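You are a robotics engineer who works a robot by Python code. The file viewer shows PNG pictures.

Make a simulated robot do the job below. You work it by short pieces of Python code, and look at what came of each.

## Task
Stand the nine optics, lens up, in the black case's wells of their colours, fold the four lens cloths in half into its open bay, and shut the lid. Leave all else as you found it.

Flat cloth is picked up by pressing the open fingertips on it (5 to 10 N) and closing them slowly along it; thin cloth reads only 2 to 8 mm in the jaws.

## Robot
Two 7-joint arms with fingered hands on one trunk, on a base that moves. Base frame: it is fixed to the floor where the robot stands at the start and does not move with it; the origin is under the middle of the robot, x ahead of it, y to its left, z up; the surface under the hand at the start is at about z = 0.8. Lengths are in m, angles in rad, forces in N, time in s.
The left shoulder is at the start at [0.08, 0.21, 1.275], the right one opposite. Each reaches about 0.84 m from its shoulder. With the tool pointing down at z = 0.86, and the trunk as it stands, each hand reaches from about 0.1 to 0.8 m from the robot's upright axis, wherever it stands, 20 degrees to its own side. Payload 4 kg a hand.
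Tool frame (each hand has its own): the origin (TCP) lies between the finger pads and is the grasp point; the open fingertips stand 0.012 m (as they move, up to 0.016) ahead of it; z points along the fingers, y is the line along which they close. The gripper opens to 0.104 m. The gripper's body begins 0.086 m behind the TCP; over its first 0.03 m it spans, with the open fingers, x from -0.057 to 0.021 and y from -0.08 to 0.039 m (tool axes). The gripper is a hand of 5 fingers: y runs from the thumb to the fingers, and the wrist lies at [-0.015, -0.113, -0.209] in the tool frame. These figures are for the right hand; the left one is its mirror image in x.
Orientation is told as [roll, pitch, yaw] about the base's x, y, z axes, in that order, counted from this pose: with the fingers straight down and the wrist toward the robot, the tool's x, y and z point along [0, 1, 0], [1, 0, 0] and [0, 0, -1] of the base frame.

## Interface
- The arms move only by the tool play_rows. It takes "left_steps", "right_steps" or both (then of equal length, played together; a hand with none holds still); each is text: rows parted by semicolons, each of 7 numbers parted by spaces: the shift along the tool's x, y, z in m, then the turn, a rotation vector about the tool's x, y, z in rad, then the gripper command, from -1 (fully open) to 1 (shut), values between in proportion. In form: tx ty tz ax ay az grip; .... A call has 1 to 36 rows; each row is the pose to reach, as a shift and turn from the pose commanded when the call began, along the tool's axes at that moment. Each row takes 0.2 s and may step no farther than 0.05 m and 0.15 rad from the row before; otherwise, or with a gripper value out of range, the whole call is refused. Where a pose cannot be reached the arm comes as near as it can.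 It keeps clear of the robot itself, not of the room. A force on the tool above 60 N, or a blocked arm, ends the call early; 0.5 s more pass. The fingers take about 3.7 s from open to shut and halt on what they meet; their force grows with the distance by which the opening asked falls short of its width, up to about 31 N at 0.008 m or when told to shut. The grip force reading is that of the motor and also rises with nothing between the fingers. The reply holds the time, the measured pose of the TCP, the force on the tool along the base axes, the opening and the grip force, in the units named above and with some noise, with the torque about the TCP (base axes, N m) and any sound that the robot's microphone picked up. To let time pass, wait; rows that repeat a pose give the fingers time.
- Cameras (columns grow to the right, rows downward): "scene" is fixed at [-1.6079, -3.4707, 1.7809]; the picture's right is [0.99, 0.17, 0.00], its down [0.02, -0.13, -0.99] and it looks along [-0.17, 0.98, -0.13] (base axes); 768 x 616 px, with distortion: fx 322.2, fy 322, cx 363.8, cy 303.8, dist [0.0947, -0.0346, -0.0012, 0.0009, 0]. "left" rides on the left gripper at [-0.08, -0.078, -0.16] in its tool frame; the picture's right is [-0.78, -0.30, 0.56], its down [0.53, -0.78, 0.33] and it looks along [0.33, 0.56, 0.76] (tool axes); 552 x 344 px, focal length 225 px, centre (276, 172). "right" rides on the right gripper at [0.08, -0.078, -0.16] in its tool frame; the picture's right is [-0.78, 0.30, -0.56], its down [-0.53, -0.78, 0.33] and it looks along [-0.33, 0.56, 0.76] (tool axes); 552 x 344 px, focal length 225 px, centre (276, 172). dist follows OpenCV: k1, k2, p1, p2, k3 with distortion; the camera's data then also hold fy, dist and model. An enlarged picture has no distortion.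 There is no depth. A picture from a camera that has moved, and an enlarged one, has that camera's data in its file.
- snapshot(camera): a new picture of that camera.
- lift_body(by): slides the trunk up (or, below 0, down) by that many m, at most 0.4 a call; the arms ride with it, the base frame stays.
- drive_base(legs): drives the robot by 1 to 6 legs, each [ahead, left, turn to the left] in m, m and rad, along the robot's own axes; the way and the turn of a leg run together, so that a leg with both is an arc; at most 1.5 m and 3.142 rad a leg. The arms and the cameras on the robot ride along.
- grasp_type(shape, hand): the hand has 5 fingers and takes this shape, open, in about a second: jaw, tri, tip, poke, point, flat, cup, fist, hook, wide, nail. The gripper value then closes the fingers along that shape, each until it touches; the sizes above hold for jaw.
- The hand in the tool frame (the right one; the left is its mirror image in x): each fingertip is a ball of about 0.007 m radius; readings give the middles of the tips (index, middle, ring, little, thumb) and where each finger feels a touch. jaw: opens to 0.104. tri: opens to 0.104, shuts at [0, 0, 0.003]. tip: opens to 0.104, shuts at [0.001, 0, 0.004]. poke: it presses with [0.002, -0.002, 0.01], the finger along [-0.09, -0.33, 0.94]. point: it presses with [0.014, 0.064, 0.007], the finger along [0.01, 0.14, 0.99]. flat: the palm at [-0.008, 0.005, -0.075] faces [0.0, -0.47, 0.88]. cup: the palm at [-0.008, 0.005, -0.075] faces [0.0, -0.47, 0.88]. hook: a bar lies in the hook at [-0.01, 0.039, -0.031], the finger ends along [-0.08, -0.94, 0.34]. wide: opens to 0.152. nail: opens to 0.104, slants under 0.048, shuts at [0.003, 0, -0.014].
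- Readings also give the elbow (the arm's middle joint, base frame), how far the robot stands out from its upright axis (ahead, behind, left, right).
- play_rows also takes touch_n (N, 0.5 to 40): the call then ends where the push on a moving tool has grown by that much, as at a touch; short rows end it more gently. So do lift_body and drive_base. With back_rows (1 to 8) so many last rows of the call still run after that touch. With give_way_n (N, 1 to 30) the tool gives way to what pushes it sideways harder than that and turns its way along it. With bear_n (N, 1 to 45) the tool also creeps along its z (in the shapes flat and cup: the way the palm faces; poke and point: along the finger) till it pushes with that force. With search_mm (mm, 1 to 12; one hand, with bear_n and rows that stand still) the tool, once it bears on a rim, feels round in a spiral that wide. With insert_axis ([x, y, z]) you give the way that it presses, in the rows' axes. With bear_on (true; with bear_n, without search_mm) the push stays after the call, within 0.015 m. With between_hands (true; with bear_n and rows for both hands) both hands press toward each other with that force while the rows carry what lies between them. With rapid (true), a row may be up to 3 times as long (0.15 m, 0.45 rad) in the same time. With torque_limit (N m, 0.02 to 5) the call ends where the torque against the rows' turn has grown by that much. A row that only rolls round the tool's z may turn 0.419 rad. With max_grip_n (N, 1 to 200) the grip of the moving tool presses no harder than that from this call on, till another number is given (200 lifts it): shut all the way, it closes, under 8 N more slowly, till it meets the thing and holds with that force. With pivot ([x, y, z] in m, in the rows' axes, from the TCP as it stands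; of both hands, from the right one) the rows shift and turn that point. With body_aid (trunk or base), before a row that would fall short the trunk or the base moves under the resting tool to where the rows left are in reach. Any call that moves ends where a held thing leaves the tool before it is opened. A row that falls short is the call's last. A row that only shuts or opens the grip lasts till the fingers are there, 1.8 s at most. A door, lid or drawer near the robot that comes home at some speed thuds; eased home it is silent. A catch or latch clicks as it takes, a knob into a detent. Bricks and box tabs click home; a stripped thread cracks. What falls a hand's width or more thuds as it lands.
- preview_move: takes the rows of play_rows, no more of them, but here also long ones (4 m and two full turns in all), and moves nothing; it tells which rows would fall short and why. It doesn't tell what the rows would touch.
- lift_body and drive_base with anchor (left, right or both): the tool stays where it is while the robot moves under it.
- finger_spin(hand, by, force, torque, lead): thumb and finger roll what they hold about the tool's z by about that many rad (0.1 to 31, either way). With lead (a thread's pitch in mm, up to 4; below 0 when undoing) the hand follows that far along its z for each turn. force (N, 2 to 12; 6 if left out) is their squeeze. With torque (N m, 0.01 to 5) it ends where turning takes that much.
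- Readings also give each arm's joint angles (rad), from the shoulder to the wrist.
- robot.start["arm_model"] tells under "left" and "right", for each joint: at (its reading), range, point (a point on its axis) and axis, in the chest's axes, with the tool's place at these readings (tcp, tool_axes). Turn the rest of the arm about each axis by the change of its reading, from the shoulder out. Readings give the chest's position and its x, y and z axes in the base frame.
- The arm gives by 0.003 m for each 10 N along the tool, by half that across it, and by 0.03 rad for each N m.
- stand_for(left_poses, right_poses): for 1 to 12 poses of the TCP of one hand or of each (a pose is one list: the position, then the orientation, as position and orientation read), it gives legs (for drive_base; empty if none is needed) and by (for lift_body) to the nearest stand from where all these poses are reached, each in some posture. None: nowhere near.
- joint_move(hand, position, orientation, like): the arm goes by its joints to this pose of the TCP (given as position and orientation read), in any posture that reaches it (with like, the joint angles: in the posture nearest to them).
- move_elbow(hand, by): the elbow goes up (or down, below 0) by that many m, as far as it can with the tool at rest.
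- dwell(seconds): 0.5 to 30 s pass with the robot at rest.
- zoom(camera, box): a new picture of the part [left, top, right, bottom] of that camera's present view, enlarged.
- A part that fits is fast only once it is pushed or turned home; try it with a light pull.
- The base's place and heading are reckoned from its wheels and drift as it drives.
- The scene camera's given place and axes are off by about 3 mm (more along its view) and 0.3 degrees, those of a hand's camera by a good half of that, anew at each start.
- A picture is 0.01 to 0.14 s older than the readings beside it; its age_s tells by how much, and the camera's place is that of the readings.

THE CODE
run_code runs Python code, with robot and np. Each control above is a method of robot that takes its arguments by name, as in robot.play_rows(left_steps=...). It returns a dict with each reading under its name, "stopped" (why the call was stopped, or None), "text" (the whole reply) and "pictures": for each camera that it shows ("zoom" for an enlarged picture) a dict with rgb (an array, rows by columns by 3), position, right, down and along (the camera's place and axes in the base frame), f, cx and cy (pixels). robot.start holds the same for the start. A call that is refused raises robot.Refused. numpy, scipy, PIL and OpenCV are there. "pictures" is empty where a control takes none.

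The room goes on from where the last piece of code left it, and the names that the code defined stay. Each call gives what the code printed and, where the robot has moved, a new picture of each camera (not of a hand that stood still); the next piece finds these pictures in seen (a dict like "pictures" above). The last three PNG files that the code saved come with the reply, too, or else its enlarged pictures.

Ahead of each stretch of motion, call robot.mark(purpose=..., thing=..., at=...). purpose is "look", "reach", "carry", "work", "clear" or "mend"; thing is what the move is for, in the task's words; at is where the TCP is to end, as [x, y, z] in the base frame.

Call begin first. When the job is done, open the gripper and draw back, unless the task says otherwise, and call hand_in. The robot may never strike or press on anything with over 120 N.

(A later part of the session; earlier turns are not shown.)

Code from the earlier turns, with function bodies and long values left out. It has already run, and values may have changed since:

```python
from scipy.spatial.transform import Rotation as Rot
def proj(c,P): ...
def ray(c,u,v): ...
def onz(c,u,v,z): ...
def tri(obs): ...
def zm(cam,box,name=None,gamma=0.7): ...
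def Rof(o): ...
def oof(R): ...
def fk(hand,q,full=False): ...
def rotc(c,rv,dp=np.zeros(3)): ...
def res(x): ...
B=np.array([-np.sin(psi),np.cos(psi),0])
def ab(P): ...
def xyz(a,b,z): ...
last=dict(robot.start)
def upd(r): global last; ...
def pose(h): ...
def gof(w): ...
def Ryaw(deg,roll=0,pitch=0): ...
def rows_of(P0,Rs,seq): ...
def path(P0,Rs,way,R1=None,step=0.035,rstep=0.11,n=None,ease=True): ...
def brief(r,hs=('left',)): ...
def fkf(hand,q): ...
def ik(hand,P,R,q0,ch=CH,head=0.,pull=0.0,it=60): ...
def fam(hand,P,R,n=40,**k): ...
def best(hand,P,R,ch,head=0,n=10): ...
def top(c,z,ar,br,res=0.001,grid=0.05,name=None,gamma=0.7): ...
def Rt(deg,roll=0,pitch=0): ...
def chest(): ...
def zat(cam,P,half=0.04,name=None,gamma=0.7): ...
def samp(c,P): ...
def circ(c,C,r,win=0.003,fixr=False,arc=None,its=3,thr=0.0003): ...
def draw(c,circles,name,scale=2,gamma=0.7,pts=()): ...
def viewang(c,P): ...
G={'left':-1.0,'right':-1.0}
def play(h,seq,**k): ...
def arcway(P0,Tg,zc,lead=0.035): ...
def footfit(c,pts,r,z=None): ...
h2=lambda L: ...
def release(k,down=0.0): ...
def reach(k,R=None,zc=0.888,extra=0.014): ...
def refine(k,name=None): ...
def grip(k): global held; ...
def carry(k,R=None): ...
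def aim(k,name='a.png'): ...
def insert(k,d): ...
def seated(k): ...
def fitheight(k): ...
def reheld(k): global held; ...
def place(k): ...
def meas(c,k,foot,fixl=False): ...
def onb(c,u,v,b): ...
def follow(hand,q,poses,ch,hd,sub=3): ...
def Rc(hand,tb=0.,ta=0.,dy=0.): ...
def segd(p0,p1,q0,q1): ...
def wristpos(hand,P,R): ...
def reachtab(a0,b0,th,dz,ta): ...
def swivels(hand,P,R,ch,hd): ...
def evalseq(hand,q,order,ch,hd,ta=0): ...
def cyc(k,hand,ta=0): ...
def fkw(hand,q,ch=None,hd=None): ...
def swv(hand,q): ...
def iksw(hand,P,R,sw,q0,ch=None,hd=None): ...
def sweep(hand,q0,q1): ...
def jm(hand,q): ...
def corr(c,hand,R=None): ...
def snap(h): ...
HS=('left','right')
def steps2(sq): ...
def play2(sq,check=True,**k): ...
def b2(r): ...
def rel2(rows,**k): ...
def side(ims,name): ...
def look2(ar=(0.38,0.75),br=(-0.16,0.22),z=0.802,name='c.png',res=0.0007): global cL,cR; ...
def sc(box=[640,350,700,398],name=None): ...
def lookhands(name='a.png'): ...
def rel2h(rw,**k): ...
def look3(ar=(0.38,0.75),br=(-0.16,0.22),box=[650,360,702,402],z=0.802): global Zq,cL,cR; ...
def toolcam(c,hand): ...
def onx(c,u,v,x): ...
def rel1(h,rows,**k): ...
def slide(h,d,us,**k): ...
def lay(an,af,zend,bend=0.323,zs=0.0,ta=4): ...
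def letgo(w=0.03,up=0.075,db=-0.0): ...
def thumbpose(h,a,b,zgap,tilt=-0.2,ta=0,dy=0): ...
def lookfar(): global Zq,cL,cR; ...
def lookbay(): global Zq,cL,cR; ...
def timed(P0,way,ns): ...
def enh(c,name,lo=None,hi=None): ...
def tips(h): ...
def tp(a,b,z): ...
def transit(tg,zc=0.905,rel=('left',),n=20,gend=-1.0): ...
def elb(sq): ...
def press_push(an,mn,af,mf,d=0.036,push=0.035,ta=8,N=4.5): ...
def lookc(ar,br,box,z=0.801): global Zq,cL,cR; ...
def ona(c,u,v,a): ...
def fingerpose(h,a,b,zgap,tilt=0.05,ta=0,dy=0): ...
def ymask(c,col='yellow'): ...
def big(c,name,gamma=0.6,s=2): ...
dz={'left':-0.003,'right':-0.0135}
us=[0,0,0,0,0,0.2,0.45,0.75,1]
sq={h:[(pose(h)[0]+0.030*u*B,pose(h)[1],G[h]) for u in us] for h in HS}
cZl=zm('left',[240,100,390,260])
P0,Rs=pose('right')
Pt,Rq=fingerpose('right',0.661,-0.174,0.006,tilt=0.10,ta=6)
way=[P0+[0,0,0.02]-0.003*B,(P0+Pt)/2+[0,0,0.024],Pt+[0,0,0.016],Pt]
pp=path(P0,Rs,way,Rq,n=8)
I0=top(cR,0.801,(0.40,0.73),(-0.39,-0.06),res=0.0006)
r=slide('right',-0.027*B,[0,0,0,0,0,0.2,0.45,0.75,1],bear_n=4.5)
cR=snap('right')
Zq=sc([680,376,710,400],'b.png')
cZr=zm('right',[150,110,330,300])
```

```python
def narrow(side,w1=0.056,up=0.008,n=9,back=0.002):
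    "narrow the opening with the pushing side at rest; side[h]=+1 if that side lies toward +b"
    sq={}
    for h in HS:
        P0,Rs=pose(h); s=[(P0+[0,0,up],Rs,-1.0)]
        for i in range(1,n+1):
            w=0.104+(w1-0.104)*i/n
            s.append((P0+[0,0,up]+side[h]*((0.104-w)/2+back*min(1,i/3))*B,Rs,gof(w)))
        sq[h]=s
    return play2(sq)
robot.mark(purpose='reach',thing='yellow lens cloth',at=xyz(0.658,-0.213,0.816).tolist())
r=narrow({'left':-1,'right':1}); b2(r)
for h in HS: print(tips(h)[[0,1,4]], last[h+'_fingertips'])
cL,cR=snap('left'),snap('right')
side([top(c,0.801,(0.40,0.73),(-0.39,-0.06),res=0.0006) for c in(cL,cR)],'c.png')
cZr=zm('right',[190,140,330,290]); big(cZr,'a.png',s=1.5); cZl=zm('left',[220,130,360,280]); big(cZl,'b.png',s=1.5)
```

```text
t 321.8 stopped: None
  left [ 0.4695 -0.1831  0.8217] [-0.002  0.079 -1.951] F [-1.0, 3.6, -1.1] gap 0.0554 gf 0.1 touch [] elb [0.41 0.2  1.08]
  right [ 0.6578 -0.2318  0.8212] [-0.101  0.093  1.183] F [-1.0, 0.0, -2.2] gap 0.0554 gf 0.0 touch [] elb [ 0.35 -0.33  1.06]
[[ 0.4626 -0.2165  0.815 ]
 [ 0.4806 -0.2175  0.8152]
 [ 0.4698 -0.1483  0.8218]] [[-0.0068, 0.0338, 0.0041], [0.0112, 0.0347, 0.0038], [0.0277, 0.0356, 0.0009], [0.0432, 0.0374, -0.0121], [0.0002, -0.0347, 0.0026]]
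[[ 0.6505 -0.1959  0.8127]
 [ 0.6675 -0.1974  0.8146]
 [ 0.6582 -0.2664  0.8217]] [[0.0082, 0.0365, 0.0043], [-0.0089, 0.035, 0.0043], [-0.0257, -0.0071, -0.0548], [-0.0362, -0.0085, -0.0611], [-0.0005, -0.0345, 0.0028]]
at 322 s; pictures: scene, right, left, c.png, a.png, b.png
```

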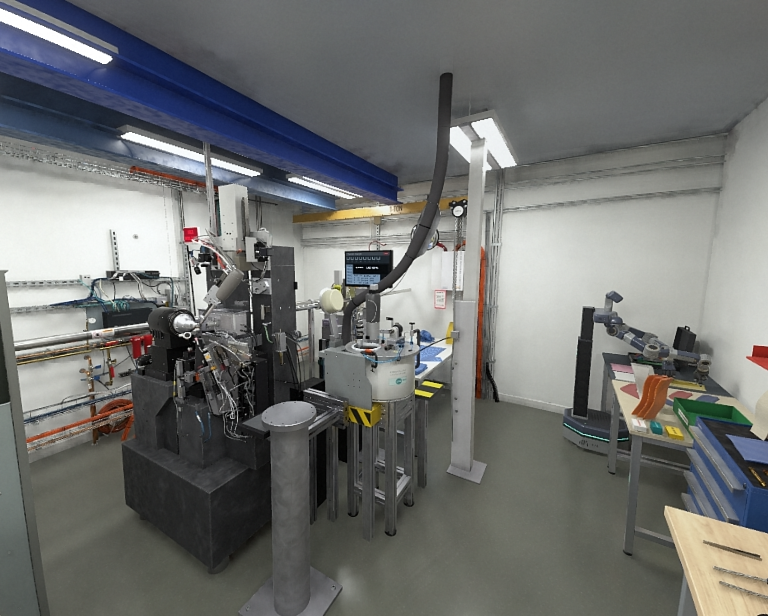

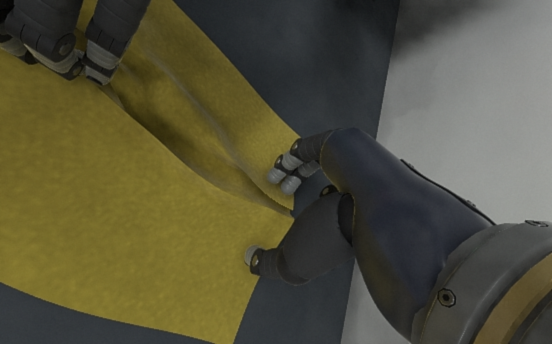

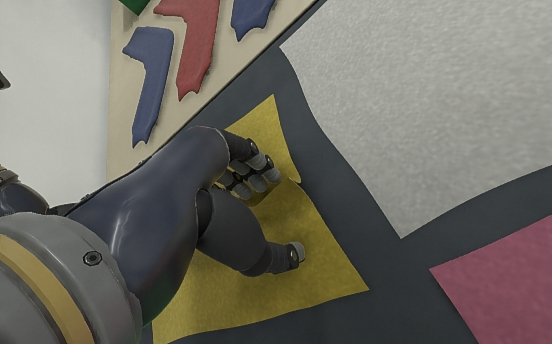

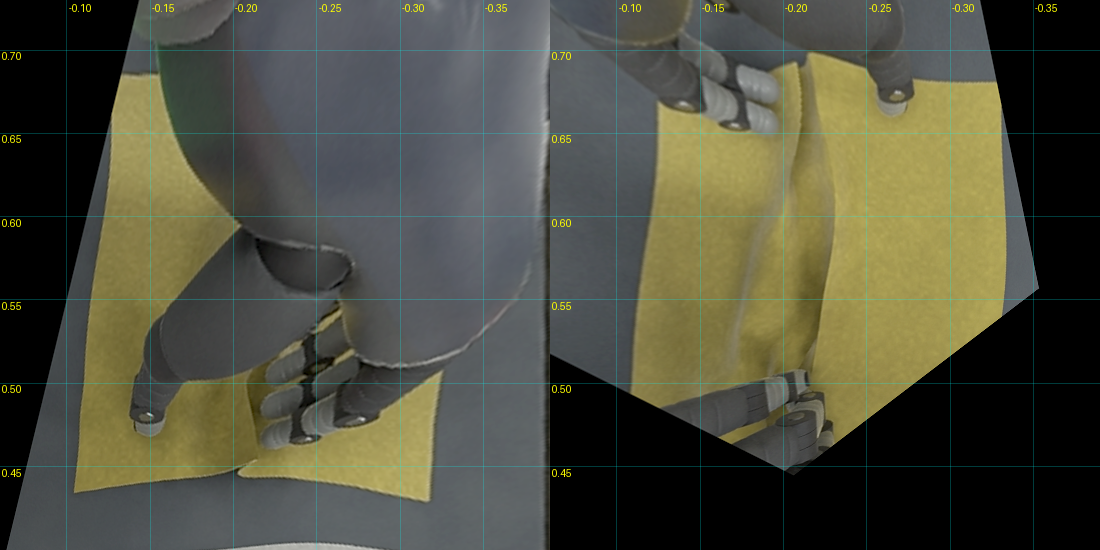

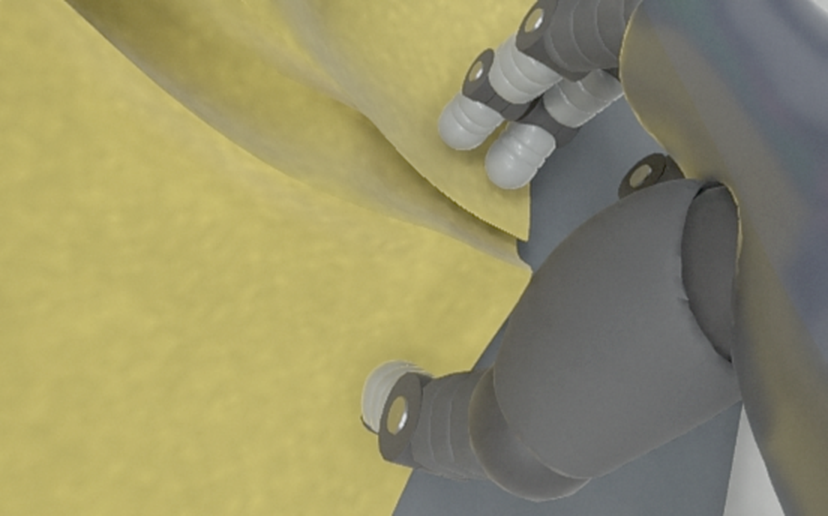

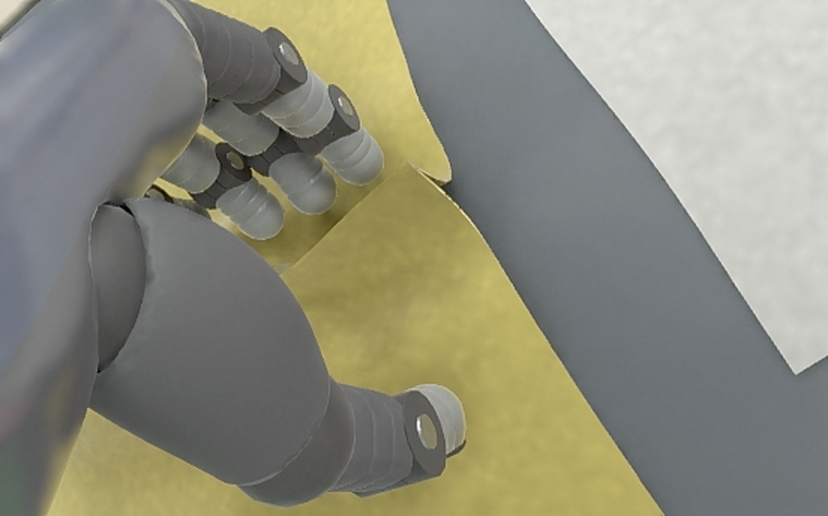

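```python
def close_on(tg,w0=0.056,n=10):
    sq={}
    for h in HS:
        P0,Rs=pose(h); Pt,Rq=tg[h]; rv=Rot.from_matrix(Rq@Rs.T).as_rotvec(); s=[]
        for i in range(1,n+1):
            k=min(1,i/4); P=P0+(Pt-P0)*min(1,i/(n-2)); P[2]=P0[2]+(Pt[2]-P0[2])*k
            s.append((P,Rot.from_rotvec(rv*k).as_matrix()@Rs,gof(w0*(1-i/n))))
        s+=[(Pt,Rq,1.0)]*3
        sq[h]=s
    return play2(sq)
tl=lambda h,t,ta=0: Rc(h,ta=ta)@Rot.from_rotvec([t,0,0]).as_matrix()
robot.mark(purpose='reach',thing='yellow lens cloth',at=xyz(0.658,-0.219,0.8155).tolist())
r=close_on({'left':(xyz(0.4675,-0.201,0.8175),tl('left',0.01)),'right':(xyz(0.659,-0.219,0.8155),tl('right',0.01,5))}); b2(r)
print(r['text'][-1] , last['left_fingertips'],last['right_fingertips'])
cZr=zm('right',[190,140,330,290]); big(cZr,'a.png',s=1.5); cZl=zm('left',[220,130,360,280]); big(cZl,'b.png',s=1.5)
cL,cR=snap('left'),snap('right')
side([top(c,0.801,(0.40,0.73),(-0.39,-0.06),res=0.0006) for c in(cL,cR)],'c.png')
```

```text
t 325.4 stopped: None
  left [ 0.4683 -0.2009  0.8169] [ 0.007  0.01  -1.946] F [0.61, 0.04, -0.86] gap 0.0023 gf 30.8 touch [] elb [0.41 0.2  1.07]
  right [ 0.6591 -0.2196  0.8155] [-0.087  0.01   1.192] F [-1.18, 1.22, -0.62] gap 0.0008 gf 31.2 touch [] elb [ 0.35 -0.32  1.06]
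] [[-0.005, 0.0105, 0.004], [0.01, 0.008, 0.0037], [0.0274, 0.0026, 0.0003], [0.0424, 0.005, -0.0119], [-0.0012, -0.0028, -0.0002]] [[0.007, 0.0061, 0.0028], [-0.009, 0.0062, 0.0024], [-0.0256, -0.0041, -0.0669], [-0.0371, -0.0046, -0.0707], [0.0014, 0.0023, -0.0013]]
at 326 s; pictures: scene, right, left, a.png, b.png, c.png
```

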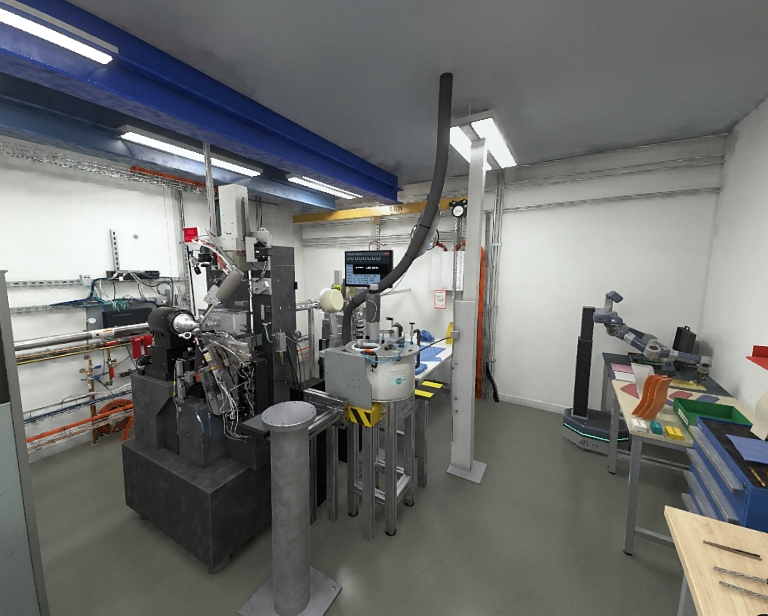

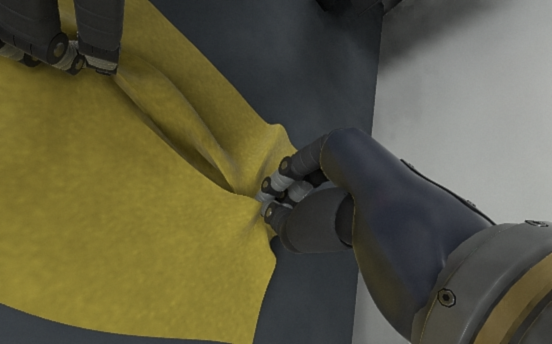

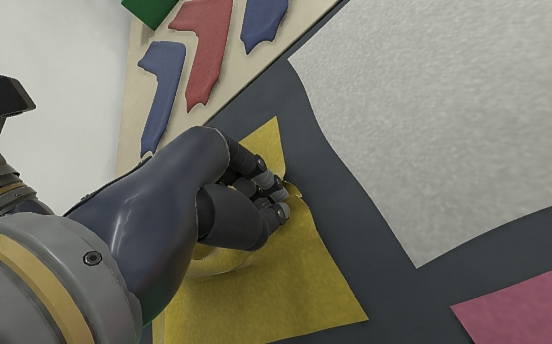

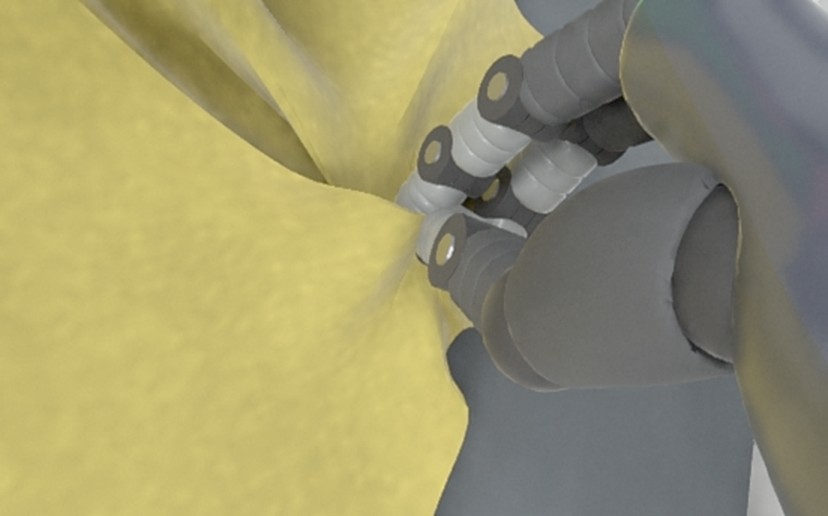

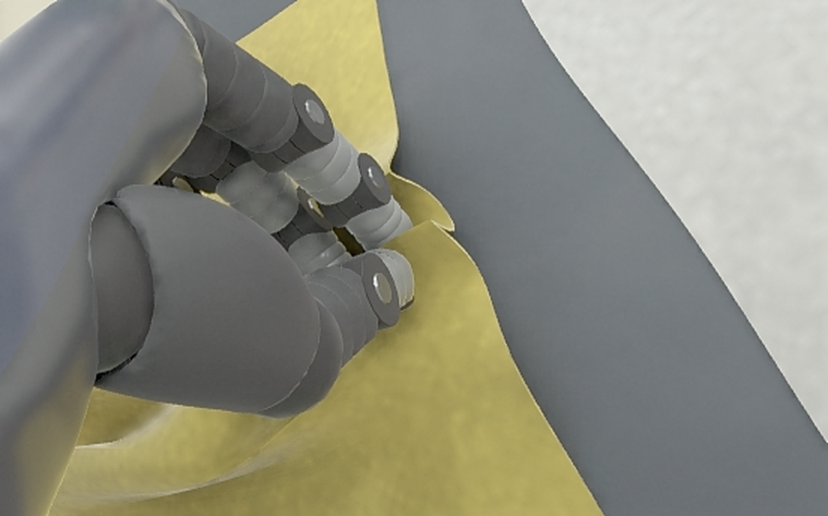

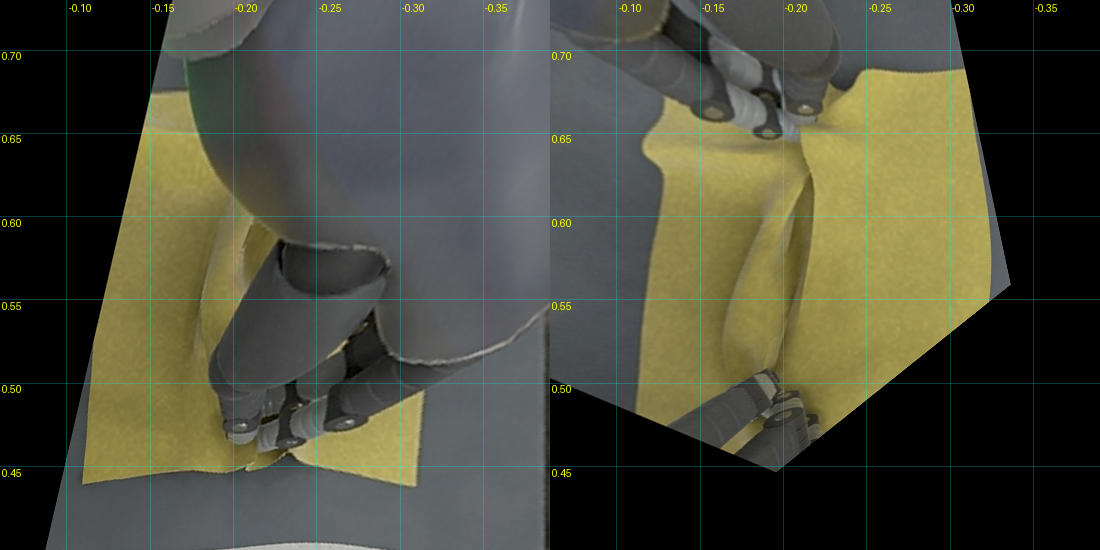

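```python
sq={h:[(pose(h)[0]+[0,0,z],pose(h)[1],1.0) for z in (0.006,0.016,0.028,0.04)] for h in HS}
robot.mark(purpose='carry',thing='yellow lens cloth',at=sq['right'][-1][0].tolist())
r=play2(sq); b2(r)
lookc((0.40,0.73),(-0.39,-0.06),[680,374,710,398])
cZl=zm('left',[220,130,360,280]); big(cZl,'a.png',s=1.5)
```

```text
t 327.4 stopped: None
  left [ 0.4683 -0.2006  0.8575] [ 0.005  0.01  -1.946] F [-1.1, 1.6, -0.2] gap 0.0016 gf 30.9 touch [] elb [0.41 0.21 1.08]
  right [ 0.6582 -0.2204  0.8549] [-0.089  0.012  1.192] F [-1.3, 0.1, -2.2] gap 0.0 gf 31.3 touch [] elb [ 0.35 -0.33  1.07]
at 327 s; pictures: scene, right, left, b.png, c.png, a.png
```

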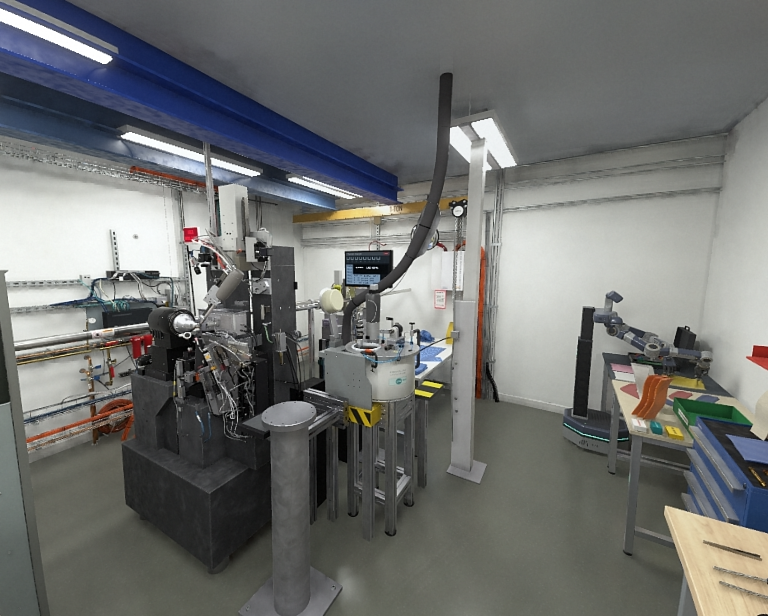

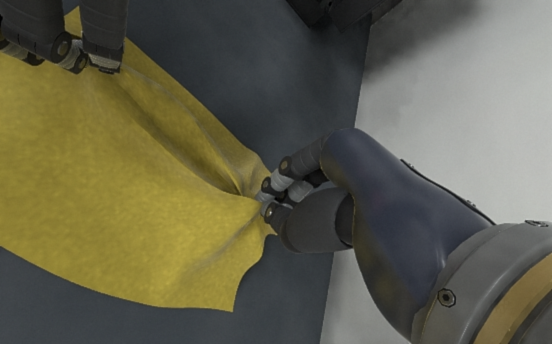

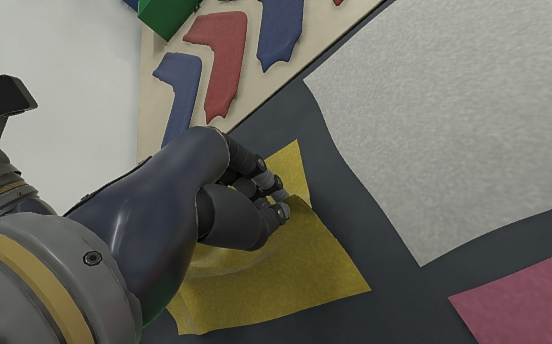

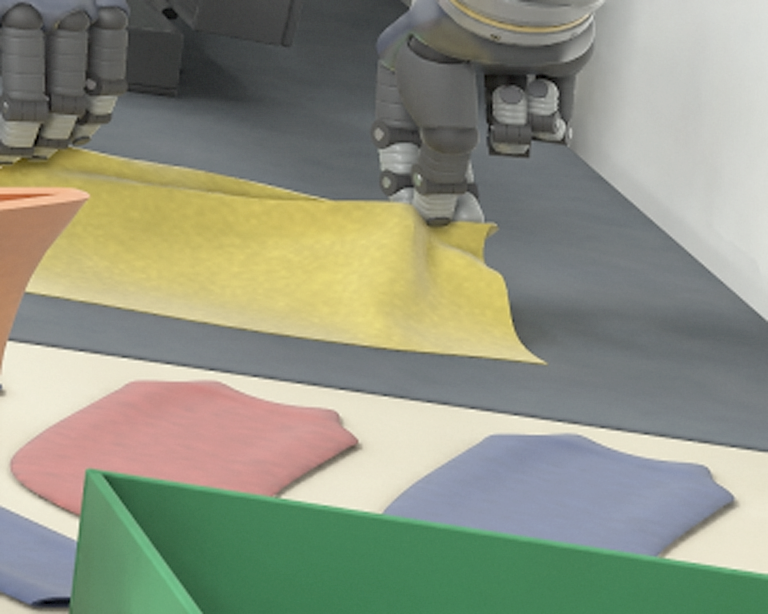

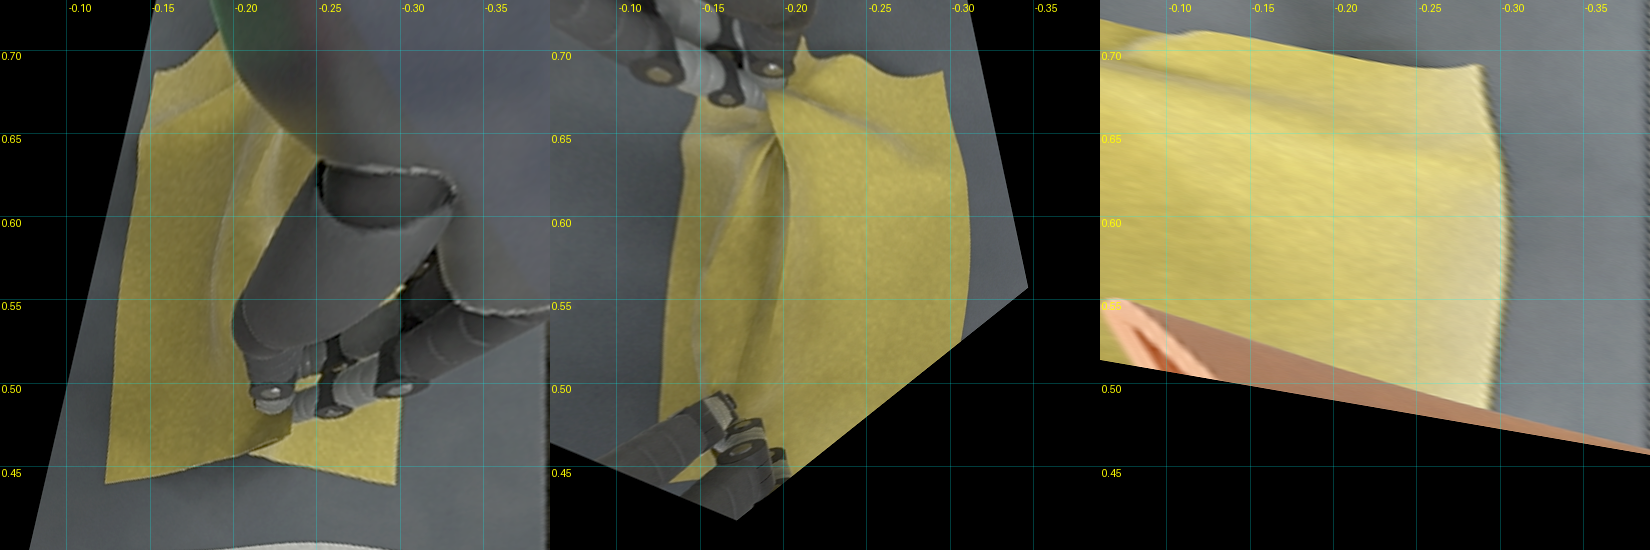

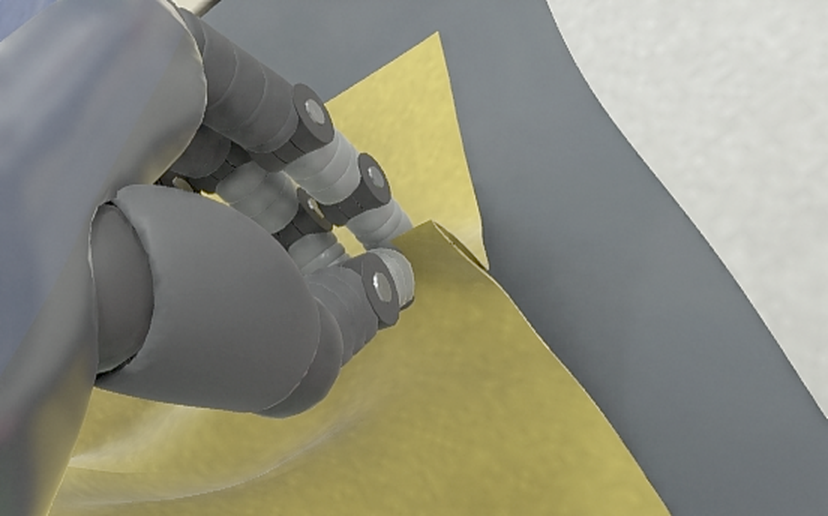

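```python
Pn,Pf=pose('left')[0],pose('right')[0]; D=np.linalg.norm(Pf-Pn); print(D)
def carry(cway,an_end,D,n=16,ta=4):
    "both pinches along a path of their midpoint; the fold turns parallel to the bay on the way"
    Pn,Rn=pose('left'); Pf,Rf=pose('right'); M0=(Pn+Pf)/2; d0=ab(Pf)-ab(Pn)
    pp=path(M0,np.eye(3),cway,np.eye(3),n=n); sq={'left':[],'right':[]}
    rl=Rot.from_matrix(Rc('left')@Rn.T).as_rotvec(); rr=Rot.from_matrix(Rc('right',ta=ta)@Rf.T).as_rotvec()
    for i,(M,_) in enumerate(pp):
        u=(i+1)/n; k=np.clip((u-0.2)/0.6,0,1); d=d0*(1-k)+np.array([D,0,0])*k; d=d/np.linalg.norm(d)*(np.linalg.norm(d0)*(1-k)+D*k); d=xyz(*d)
        sq['left'].append((M-d/2,Rot.from_rotvec(rl*k).as_matrix()@Rn,1.0)); sq['right'].append((M+d/2,Rot.from_rotvec(rr*k).as_matrix()@Rf,1.0))
    return sq
sq=carry([xyz(0.558,-0.203,0.925),xyz(0.53,-0.13,0.972),xyz(0.487,0.0,0.978),xyz(0.48,0.09,0.975)],0.385,0.190,n=15)
elb(sq)
robot.mark(purpose='carry',thing='yellow lens cloth',at=xyz(0.575,0.335,0.835).tolist())
r=play2(sq); b2(r)
cZr=zm('right',[0,80,340,300]); big(cZr,'a.png',s=1.5)
Zq=sc([640,343,688,382],'b.png'); cZl=zm('left',[170,110,420,344]); big(cZl,'c.png',s=1.5,gamma=0.5)
```

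```text
0.19096109551424348
left err 0.0002 elbow min z 1.09 end [0.33 0.48 1.1 ] q [ 0.78  1.31 -1.4   2.07  1.61 -1.23 -0.32]
right err 0.0001 elbow min z 1.077 end [ 0.4  -0.25  1.1 ] q [ 0.29  1.31 -1.19  1.27  1.57 -1.3  -0.73]
t 331.7 stopped: None
  left [0.3851 0.0891 0.975 ] [ 0.002  0.003 -1.946] F [-0.6, -0.3, -0.8] gap 0.0012 gf 30.6 touch [] elb [0.33 0.49 1.11]
  right [0.5751 0.0899 0.9743] [-0.068  0.     1.194] F [-2.0, 0.8, -1.4] gap 0.0 gf 30.5 touch [] elb [ 0.4  -0.26  1.1 ]
at 333 s; pictures: scene, right, left, a.png, b.png, c.png
```

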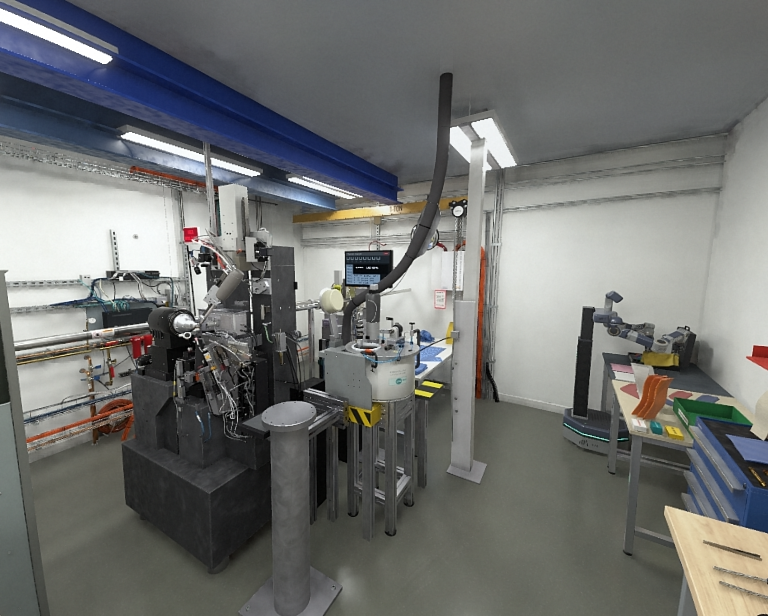

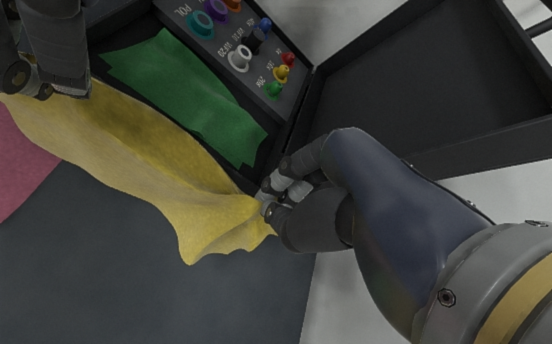

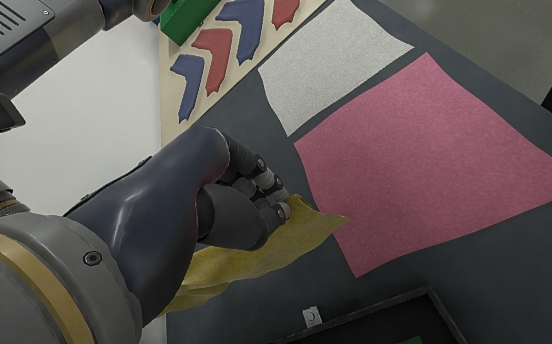

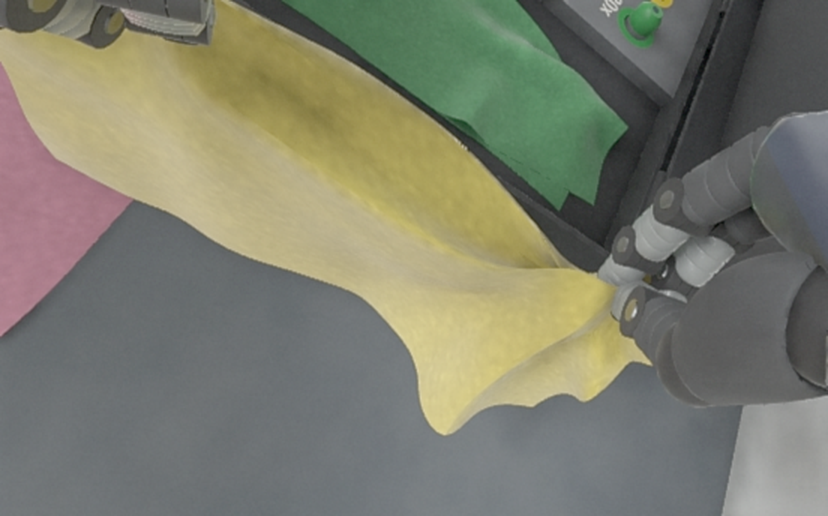

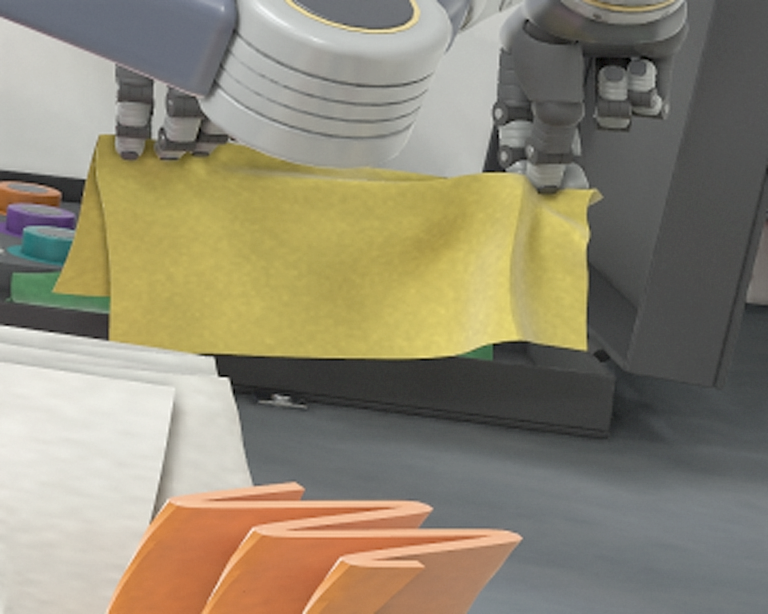

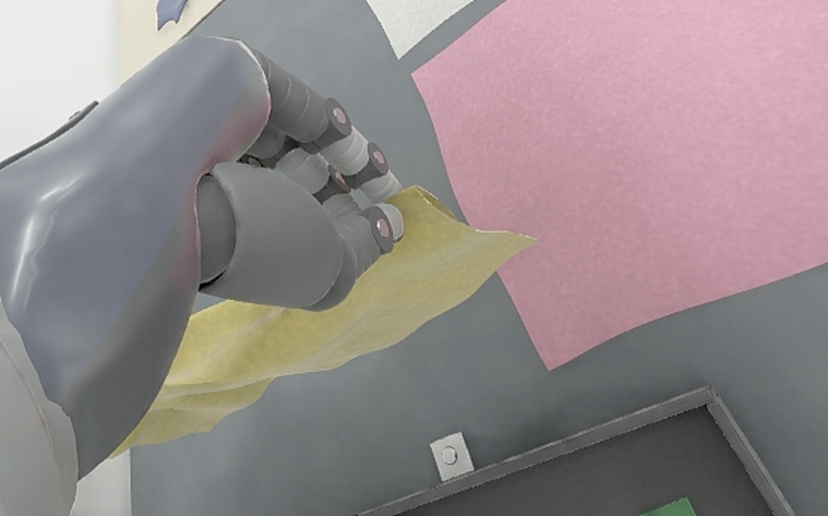

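```python
cl=corr(cZl,'left'); cr=corr(cZr,'right')
for nm,obs in dict(botnear=[(cl,538/1.5,240/1.5),(Zq,53,293)],topfar=[(cr,535/1.5,406/1.5),(Zq,587,351)],foldnear=[(cl,415/1.5,186/1.5),(Zq,101,135)]).items():
    P,e=tri(obs); print(nm,np.round(ab(P),3),np.round(e,4))
for nm,(u,v) in dict(topnear=(110,341),topfar=(587,351),foldfar=(600,192),topmid=(340,358)).items():
    print(nm,[np.round(onb(Zq,u,v,b),3) for b in (0.07,0.09)])
cR=snap('right'); I=top(cR,0.810,(0.31,0.66),(0.16,0.40),res=0.0005,gamma=0.55,name='a.png')
```

```text
botnear [0.354 0.095 0.871] [0.0024 0.0024]
topfar [0.596 0.066 0.881] [0.0025 0.0025]
foldnear [0.367 0.085 0.975] [0.0034 0.0034]
topnear [array([0.383, 0.07 , 0.852]), array([0.386, 0.09 , 0.847])]
topfar [array([0.599, 0.07 , 0.881]), array([0.603, 0.09 , 0.877])]
foldfar [array([0.596, 0.07 , 0.977]), array([0.601, 0.09 , 0.973])]
topmid [array([0.49 , 0.07 , 0.859]), array([0.493, 0.09 , 0.854])]
at 333 s; pictures: a.png
```

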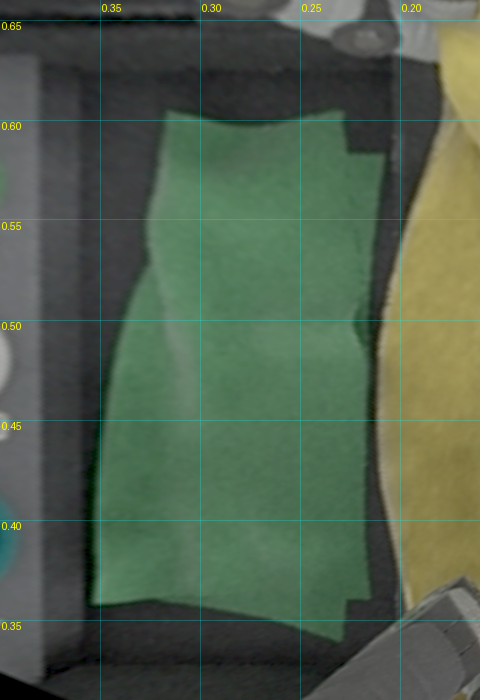

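```python
def lay2(an,af,zn,zf,bn=0.338,bf=0.330,dn=0.0,df=0.0):
    ways={'left':[xyz(an,0.20,0.95+dn),xyz(an,0.26,0.915+dn),xyz(an,bn-0.026,0.875+dn*0.8),xyz(an,bn,zn)],
          'right':[xyz(af,0.20,0.95+df),xyz(af,0.26,0.915+df),xyz(af,bf-0.024,0.875+df*0.6),xyz(af,bf,zf)]}
    sq={h:[(P,pose(h)[1],1.0) for P in timed(pose(h)[0],ways[h],[5,9,13,16])] for h in HS}
    print([round(float(np.linalg.norm(l[0]-r[0])),4) for l,r in zip(sq['left'],sq['right'])])
    return sq
sq=lay2(0.389,0.5775,0.842,0.841,df=-0.022)
robot.mark(purpose='carry',thing='yellow lens cloth',at=sq['right'][-1][0].tolist())
r=play2(sq); b2(r)
cZ=zm('right',[0,80,340,344]); big(cZ,'a.png',s=1.5)
Zq=sc([638,347,680,380],'b.png'); cL,cR=snap('left'),snap('right')
side([top(c,0.815,(0.32,0.66),(0.16,0.40),res=0.0005,gamma=0.55) for c in(cL,cR)],'c.png')
```

```text
[0.1896, 0.1895, 0.1895, 0.1896, 0.1898, 0.1899, 0.19, 0.1899, 0.1898, 0.1896, 0.1894, 0.1892, 0.1891, 0.1889, 0.1887, 0.1887]
t 337.2 stopped: None
  left [0.3888 0.3375 0.8402] [ 0.003  0.    -1.946] F [0.8, 1.2, 0.6] gap 0.0012 gf 31.5 touch [] elb [0.11 0.54 1.04]
  right [0.5776 0.3292 0.8404] [-0.068  0.     1.194] F [-0.8, 1.1, -1.0] gap 0.0 gf 30.9 touch [] elb [ 0.39 -0.02  1.09]
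at 337 s; pictures: scene, right, left, a.png, b.png, c.png
```

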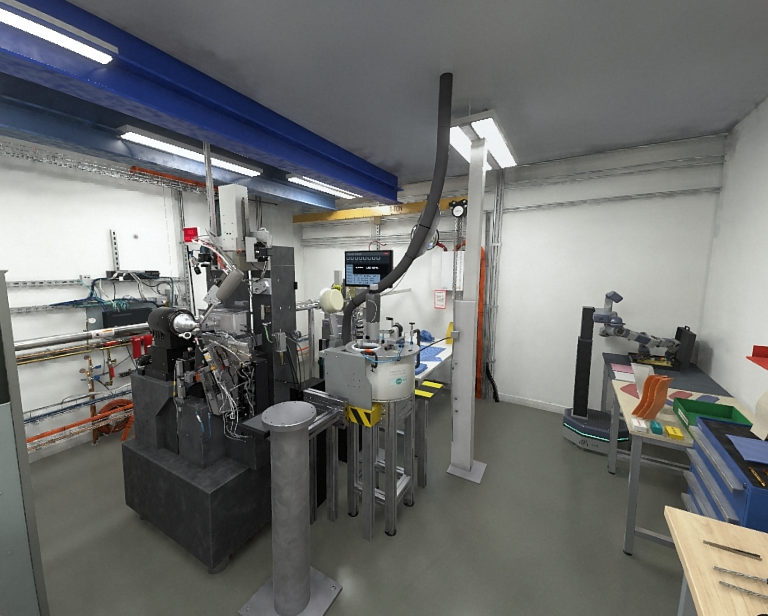

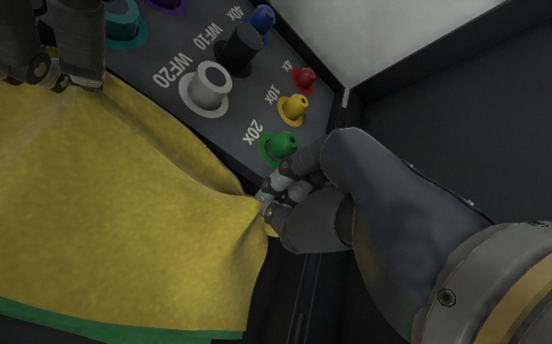

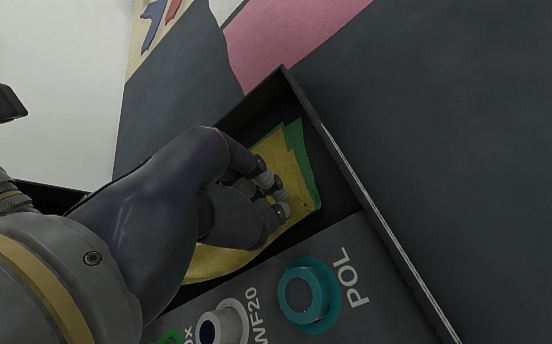

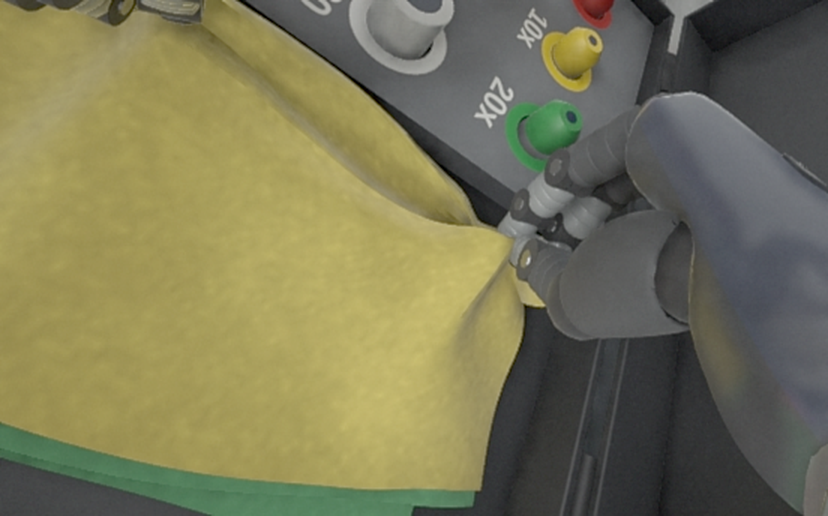

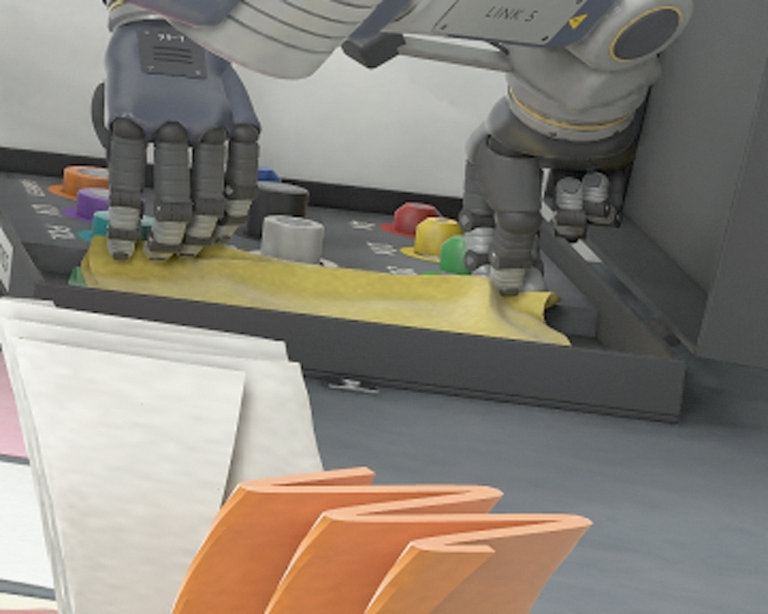

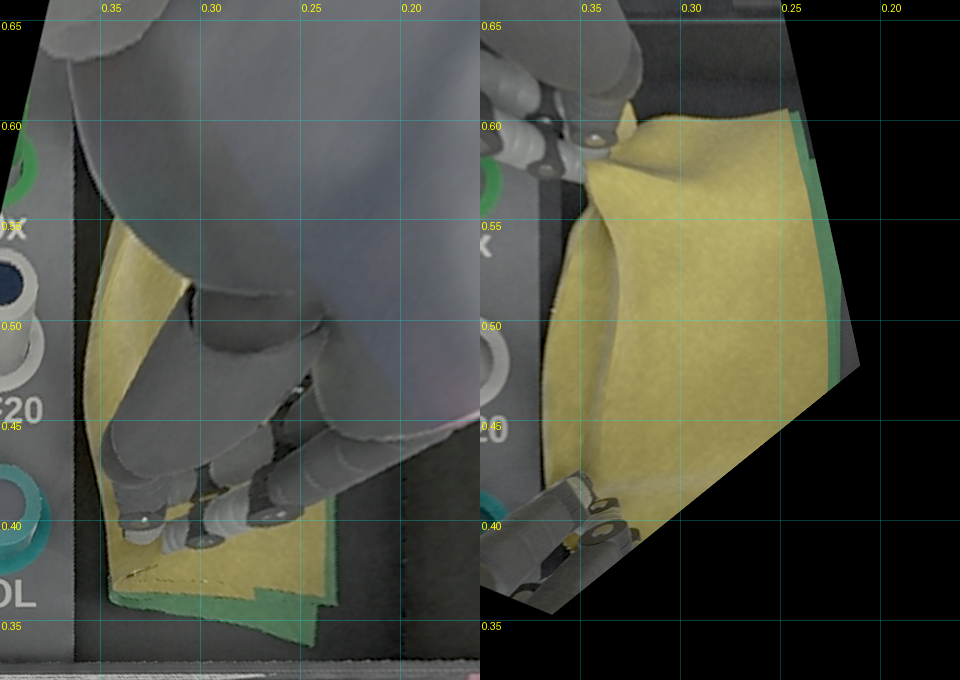

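```python
def lowlay(an,af,zn,zf,bn=0.332,bf=0.322,dn=0.0,df=-0.02):
    W=lambda a,d,be,ze:[xyz(a,0.19,0.912+d),xyz(a,0.245,0.884+0.7*d),xyz(a,0.29,max(0.863+0.3*d,ze+0.012)),xyz(a,be,ze)]
    return {'left':W(an,dn,bn,zn),'right':W(af,df,bf,zf)}
an,af=0.389,0.5775
ways=lowlay(an,af,0.840,0.840,bn=0.330,bf=0.316)
for h,a in(('left',an),('right',af)):
    d=0 if h=='left' else -0.015
    ways[h]=[xyz(a,0.295,0.905+d*0.5),xyz(a,0.235,0.968+d),xyz(a,0.17,0.98+d),xyz(a,0.145,0.95+d)]+ways[h]
sq={h:[(P,pose(h)[1],1.0) for P in timed(pose(h)[0],ways[h],[3,6,8,10,13,16,19,22])] for h in HS}
print([round(float(np.linalg.norm(l[0]-r[0])),4) for l,r in zip(sq['left'],sq['right'])])
robot.mark(purpose='mend',thing='yellow lens cloth',at=sq['right'][-1][0].tolist())
r=play2(sq); b2(r)
cZ=zm('right',[0,80,340,344]); big(cZ,'a.png',s=1.5)
Zq=sc([638,347,680,380],'b.png'); cL,cR=snap('left'),snap('right')
side([top(c,0.815,(0.32,0.66),(0.16,0.40),res=0.0005,gamma=0.55) for c in(cL,cR)],'c.png')
```

```text
[0.1887, 0.1886, 0.1886, 0.1888, 0.189, 0.1891, 0.1891, 0.1891, 0.1891, 0.1891, 0.1893, 0.1895, 0.1896, 0.1894, 0.1892, 0.189, 0.1888, 0.1887, 0.1886, 0.1886, 0.1887, 0.189]
t 342.2 stopped: None
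  left [0.3889 0.3301 0.84  ] [ 0.002 -0.002 -1.946] F [1.7, 0.1, -1.3] gap 0.0012 gf 30.8 touch [] elb [0.12 0.55 1.06]
  right [0.5768 0.3166 0.8405] [-0.066  0.     1.194] F [-1.0, 1.5, -0.6] gap 0.0 gf 30.9 touch [] elb [ 0.39 -0.04  1.08]
at 343 s; pictures: scene, right, left, a.png, b.png, c.png
```

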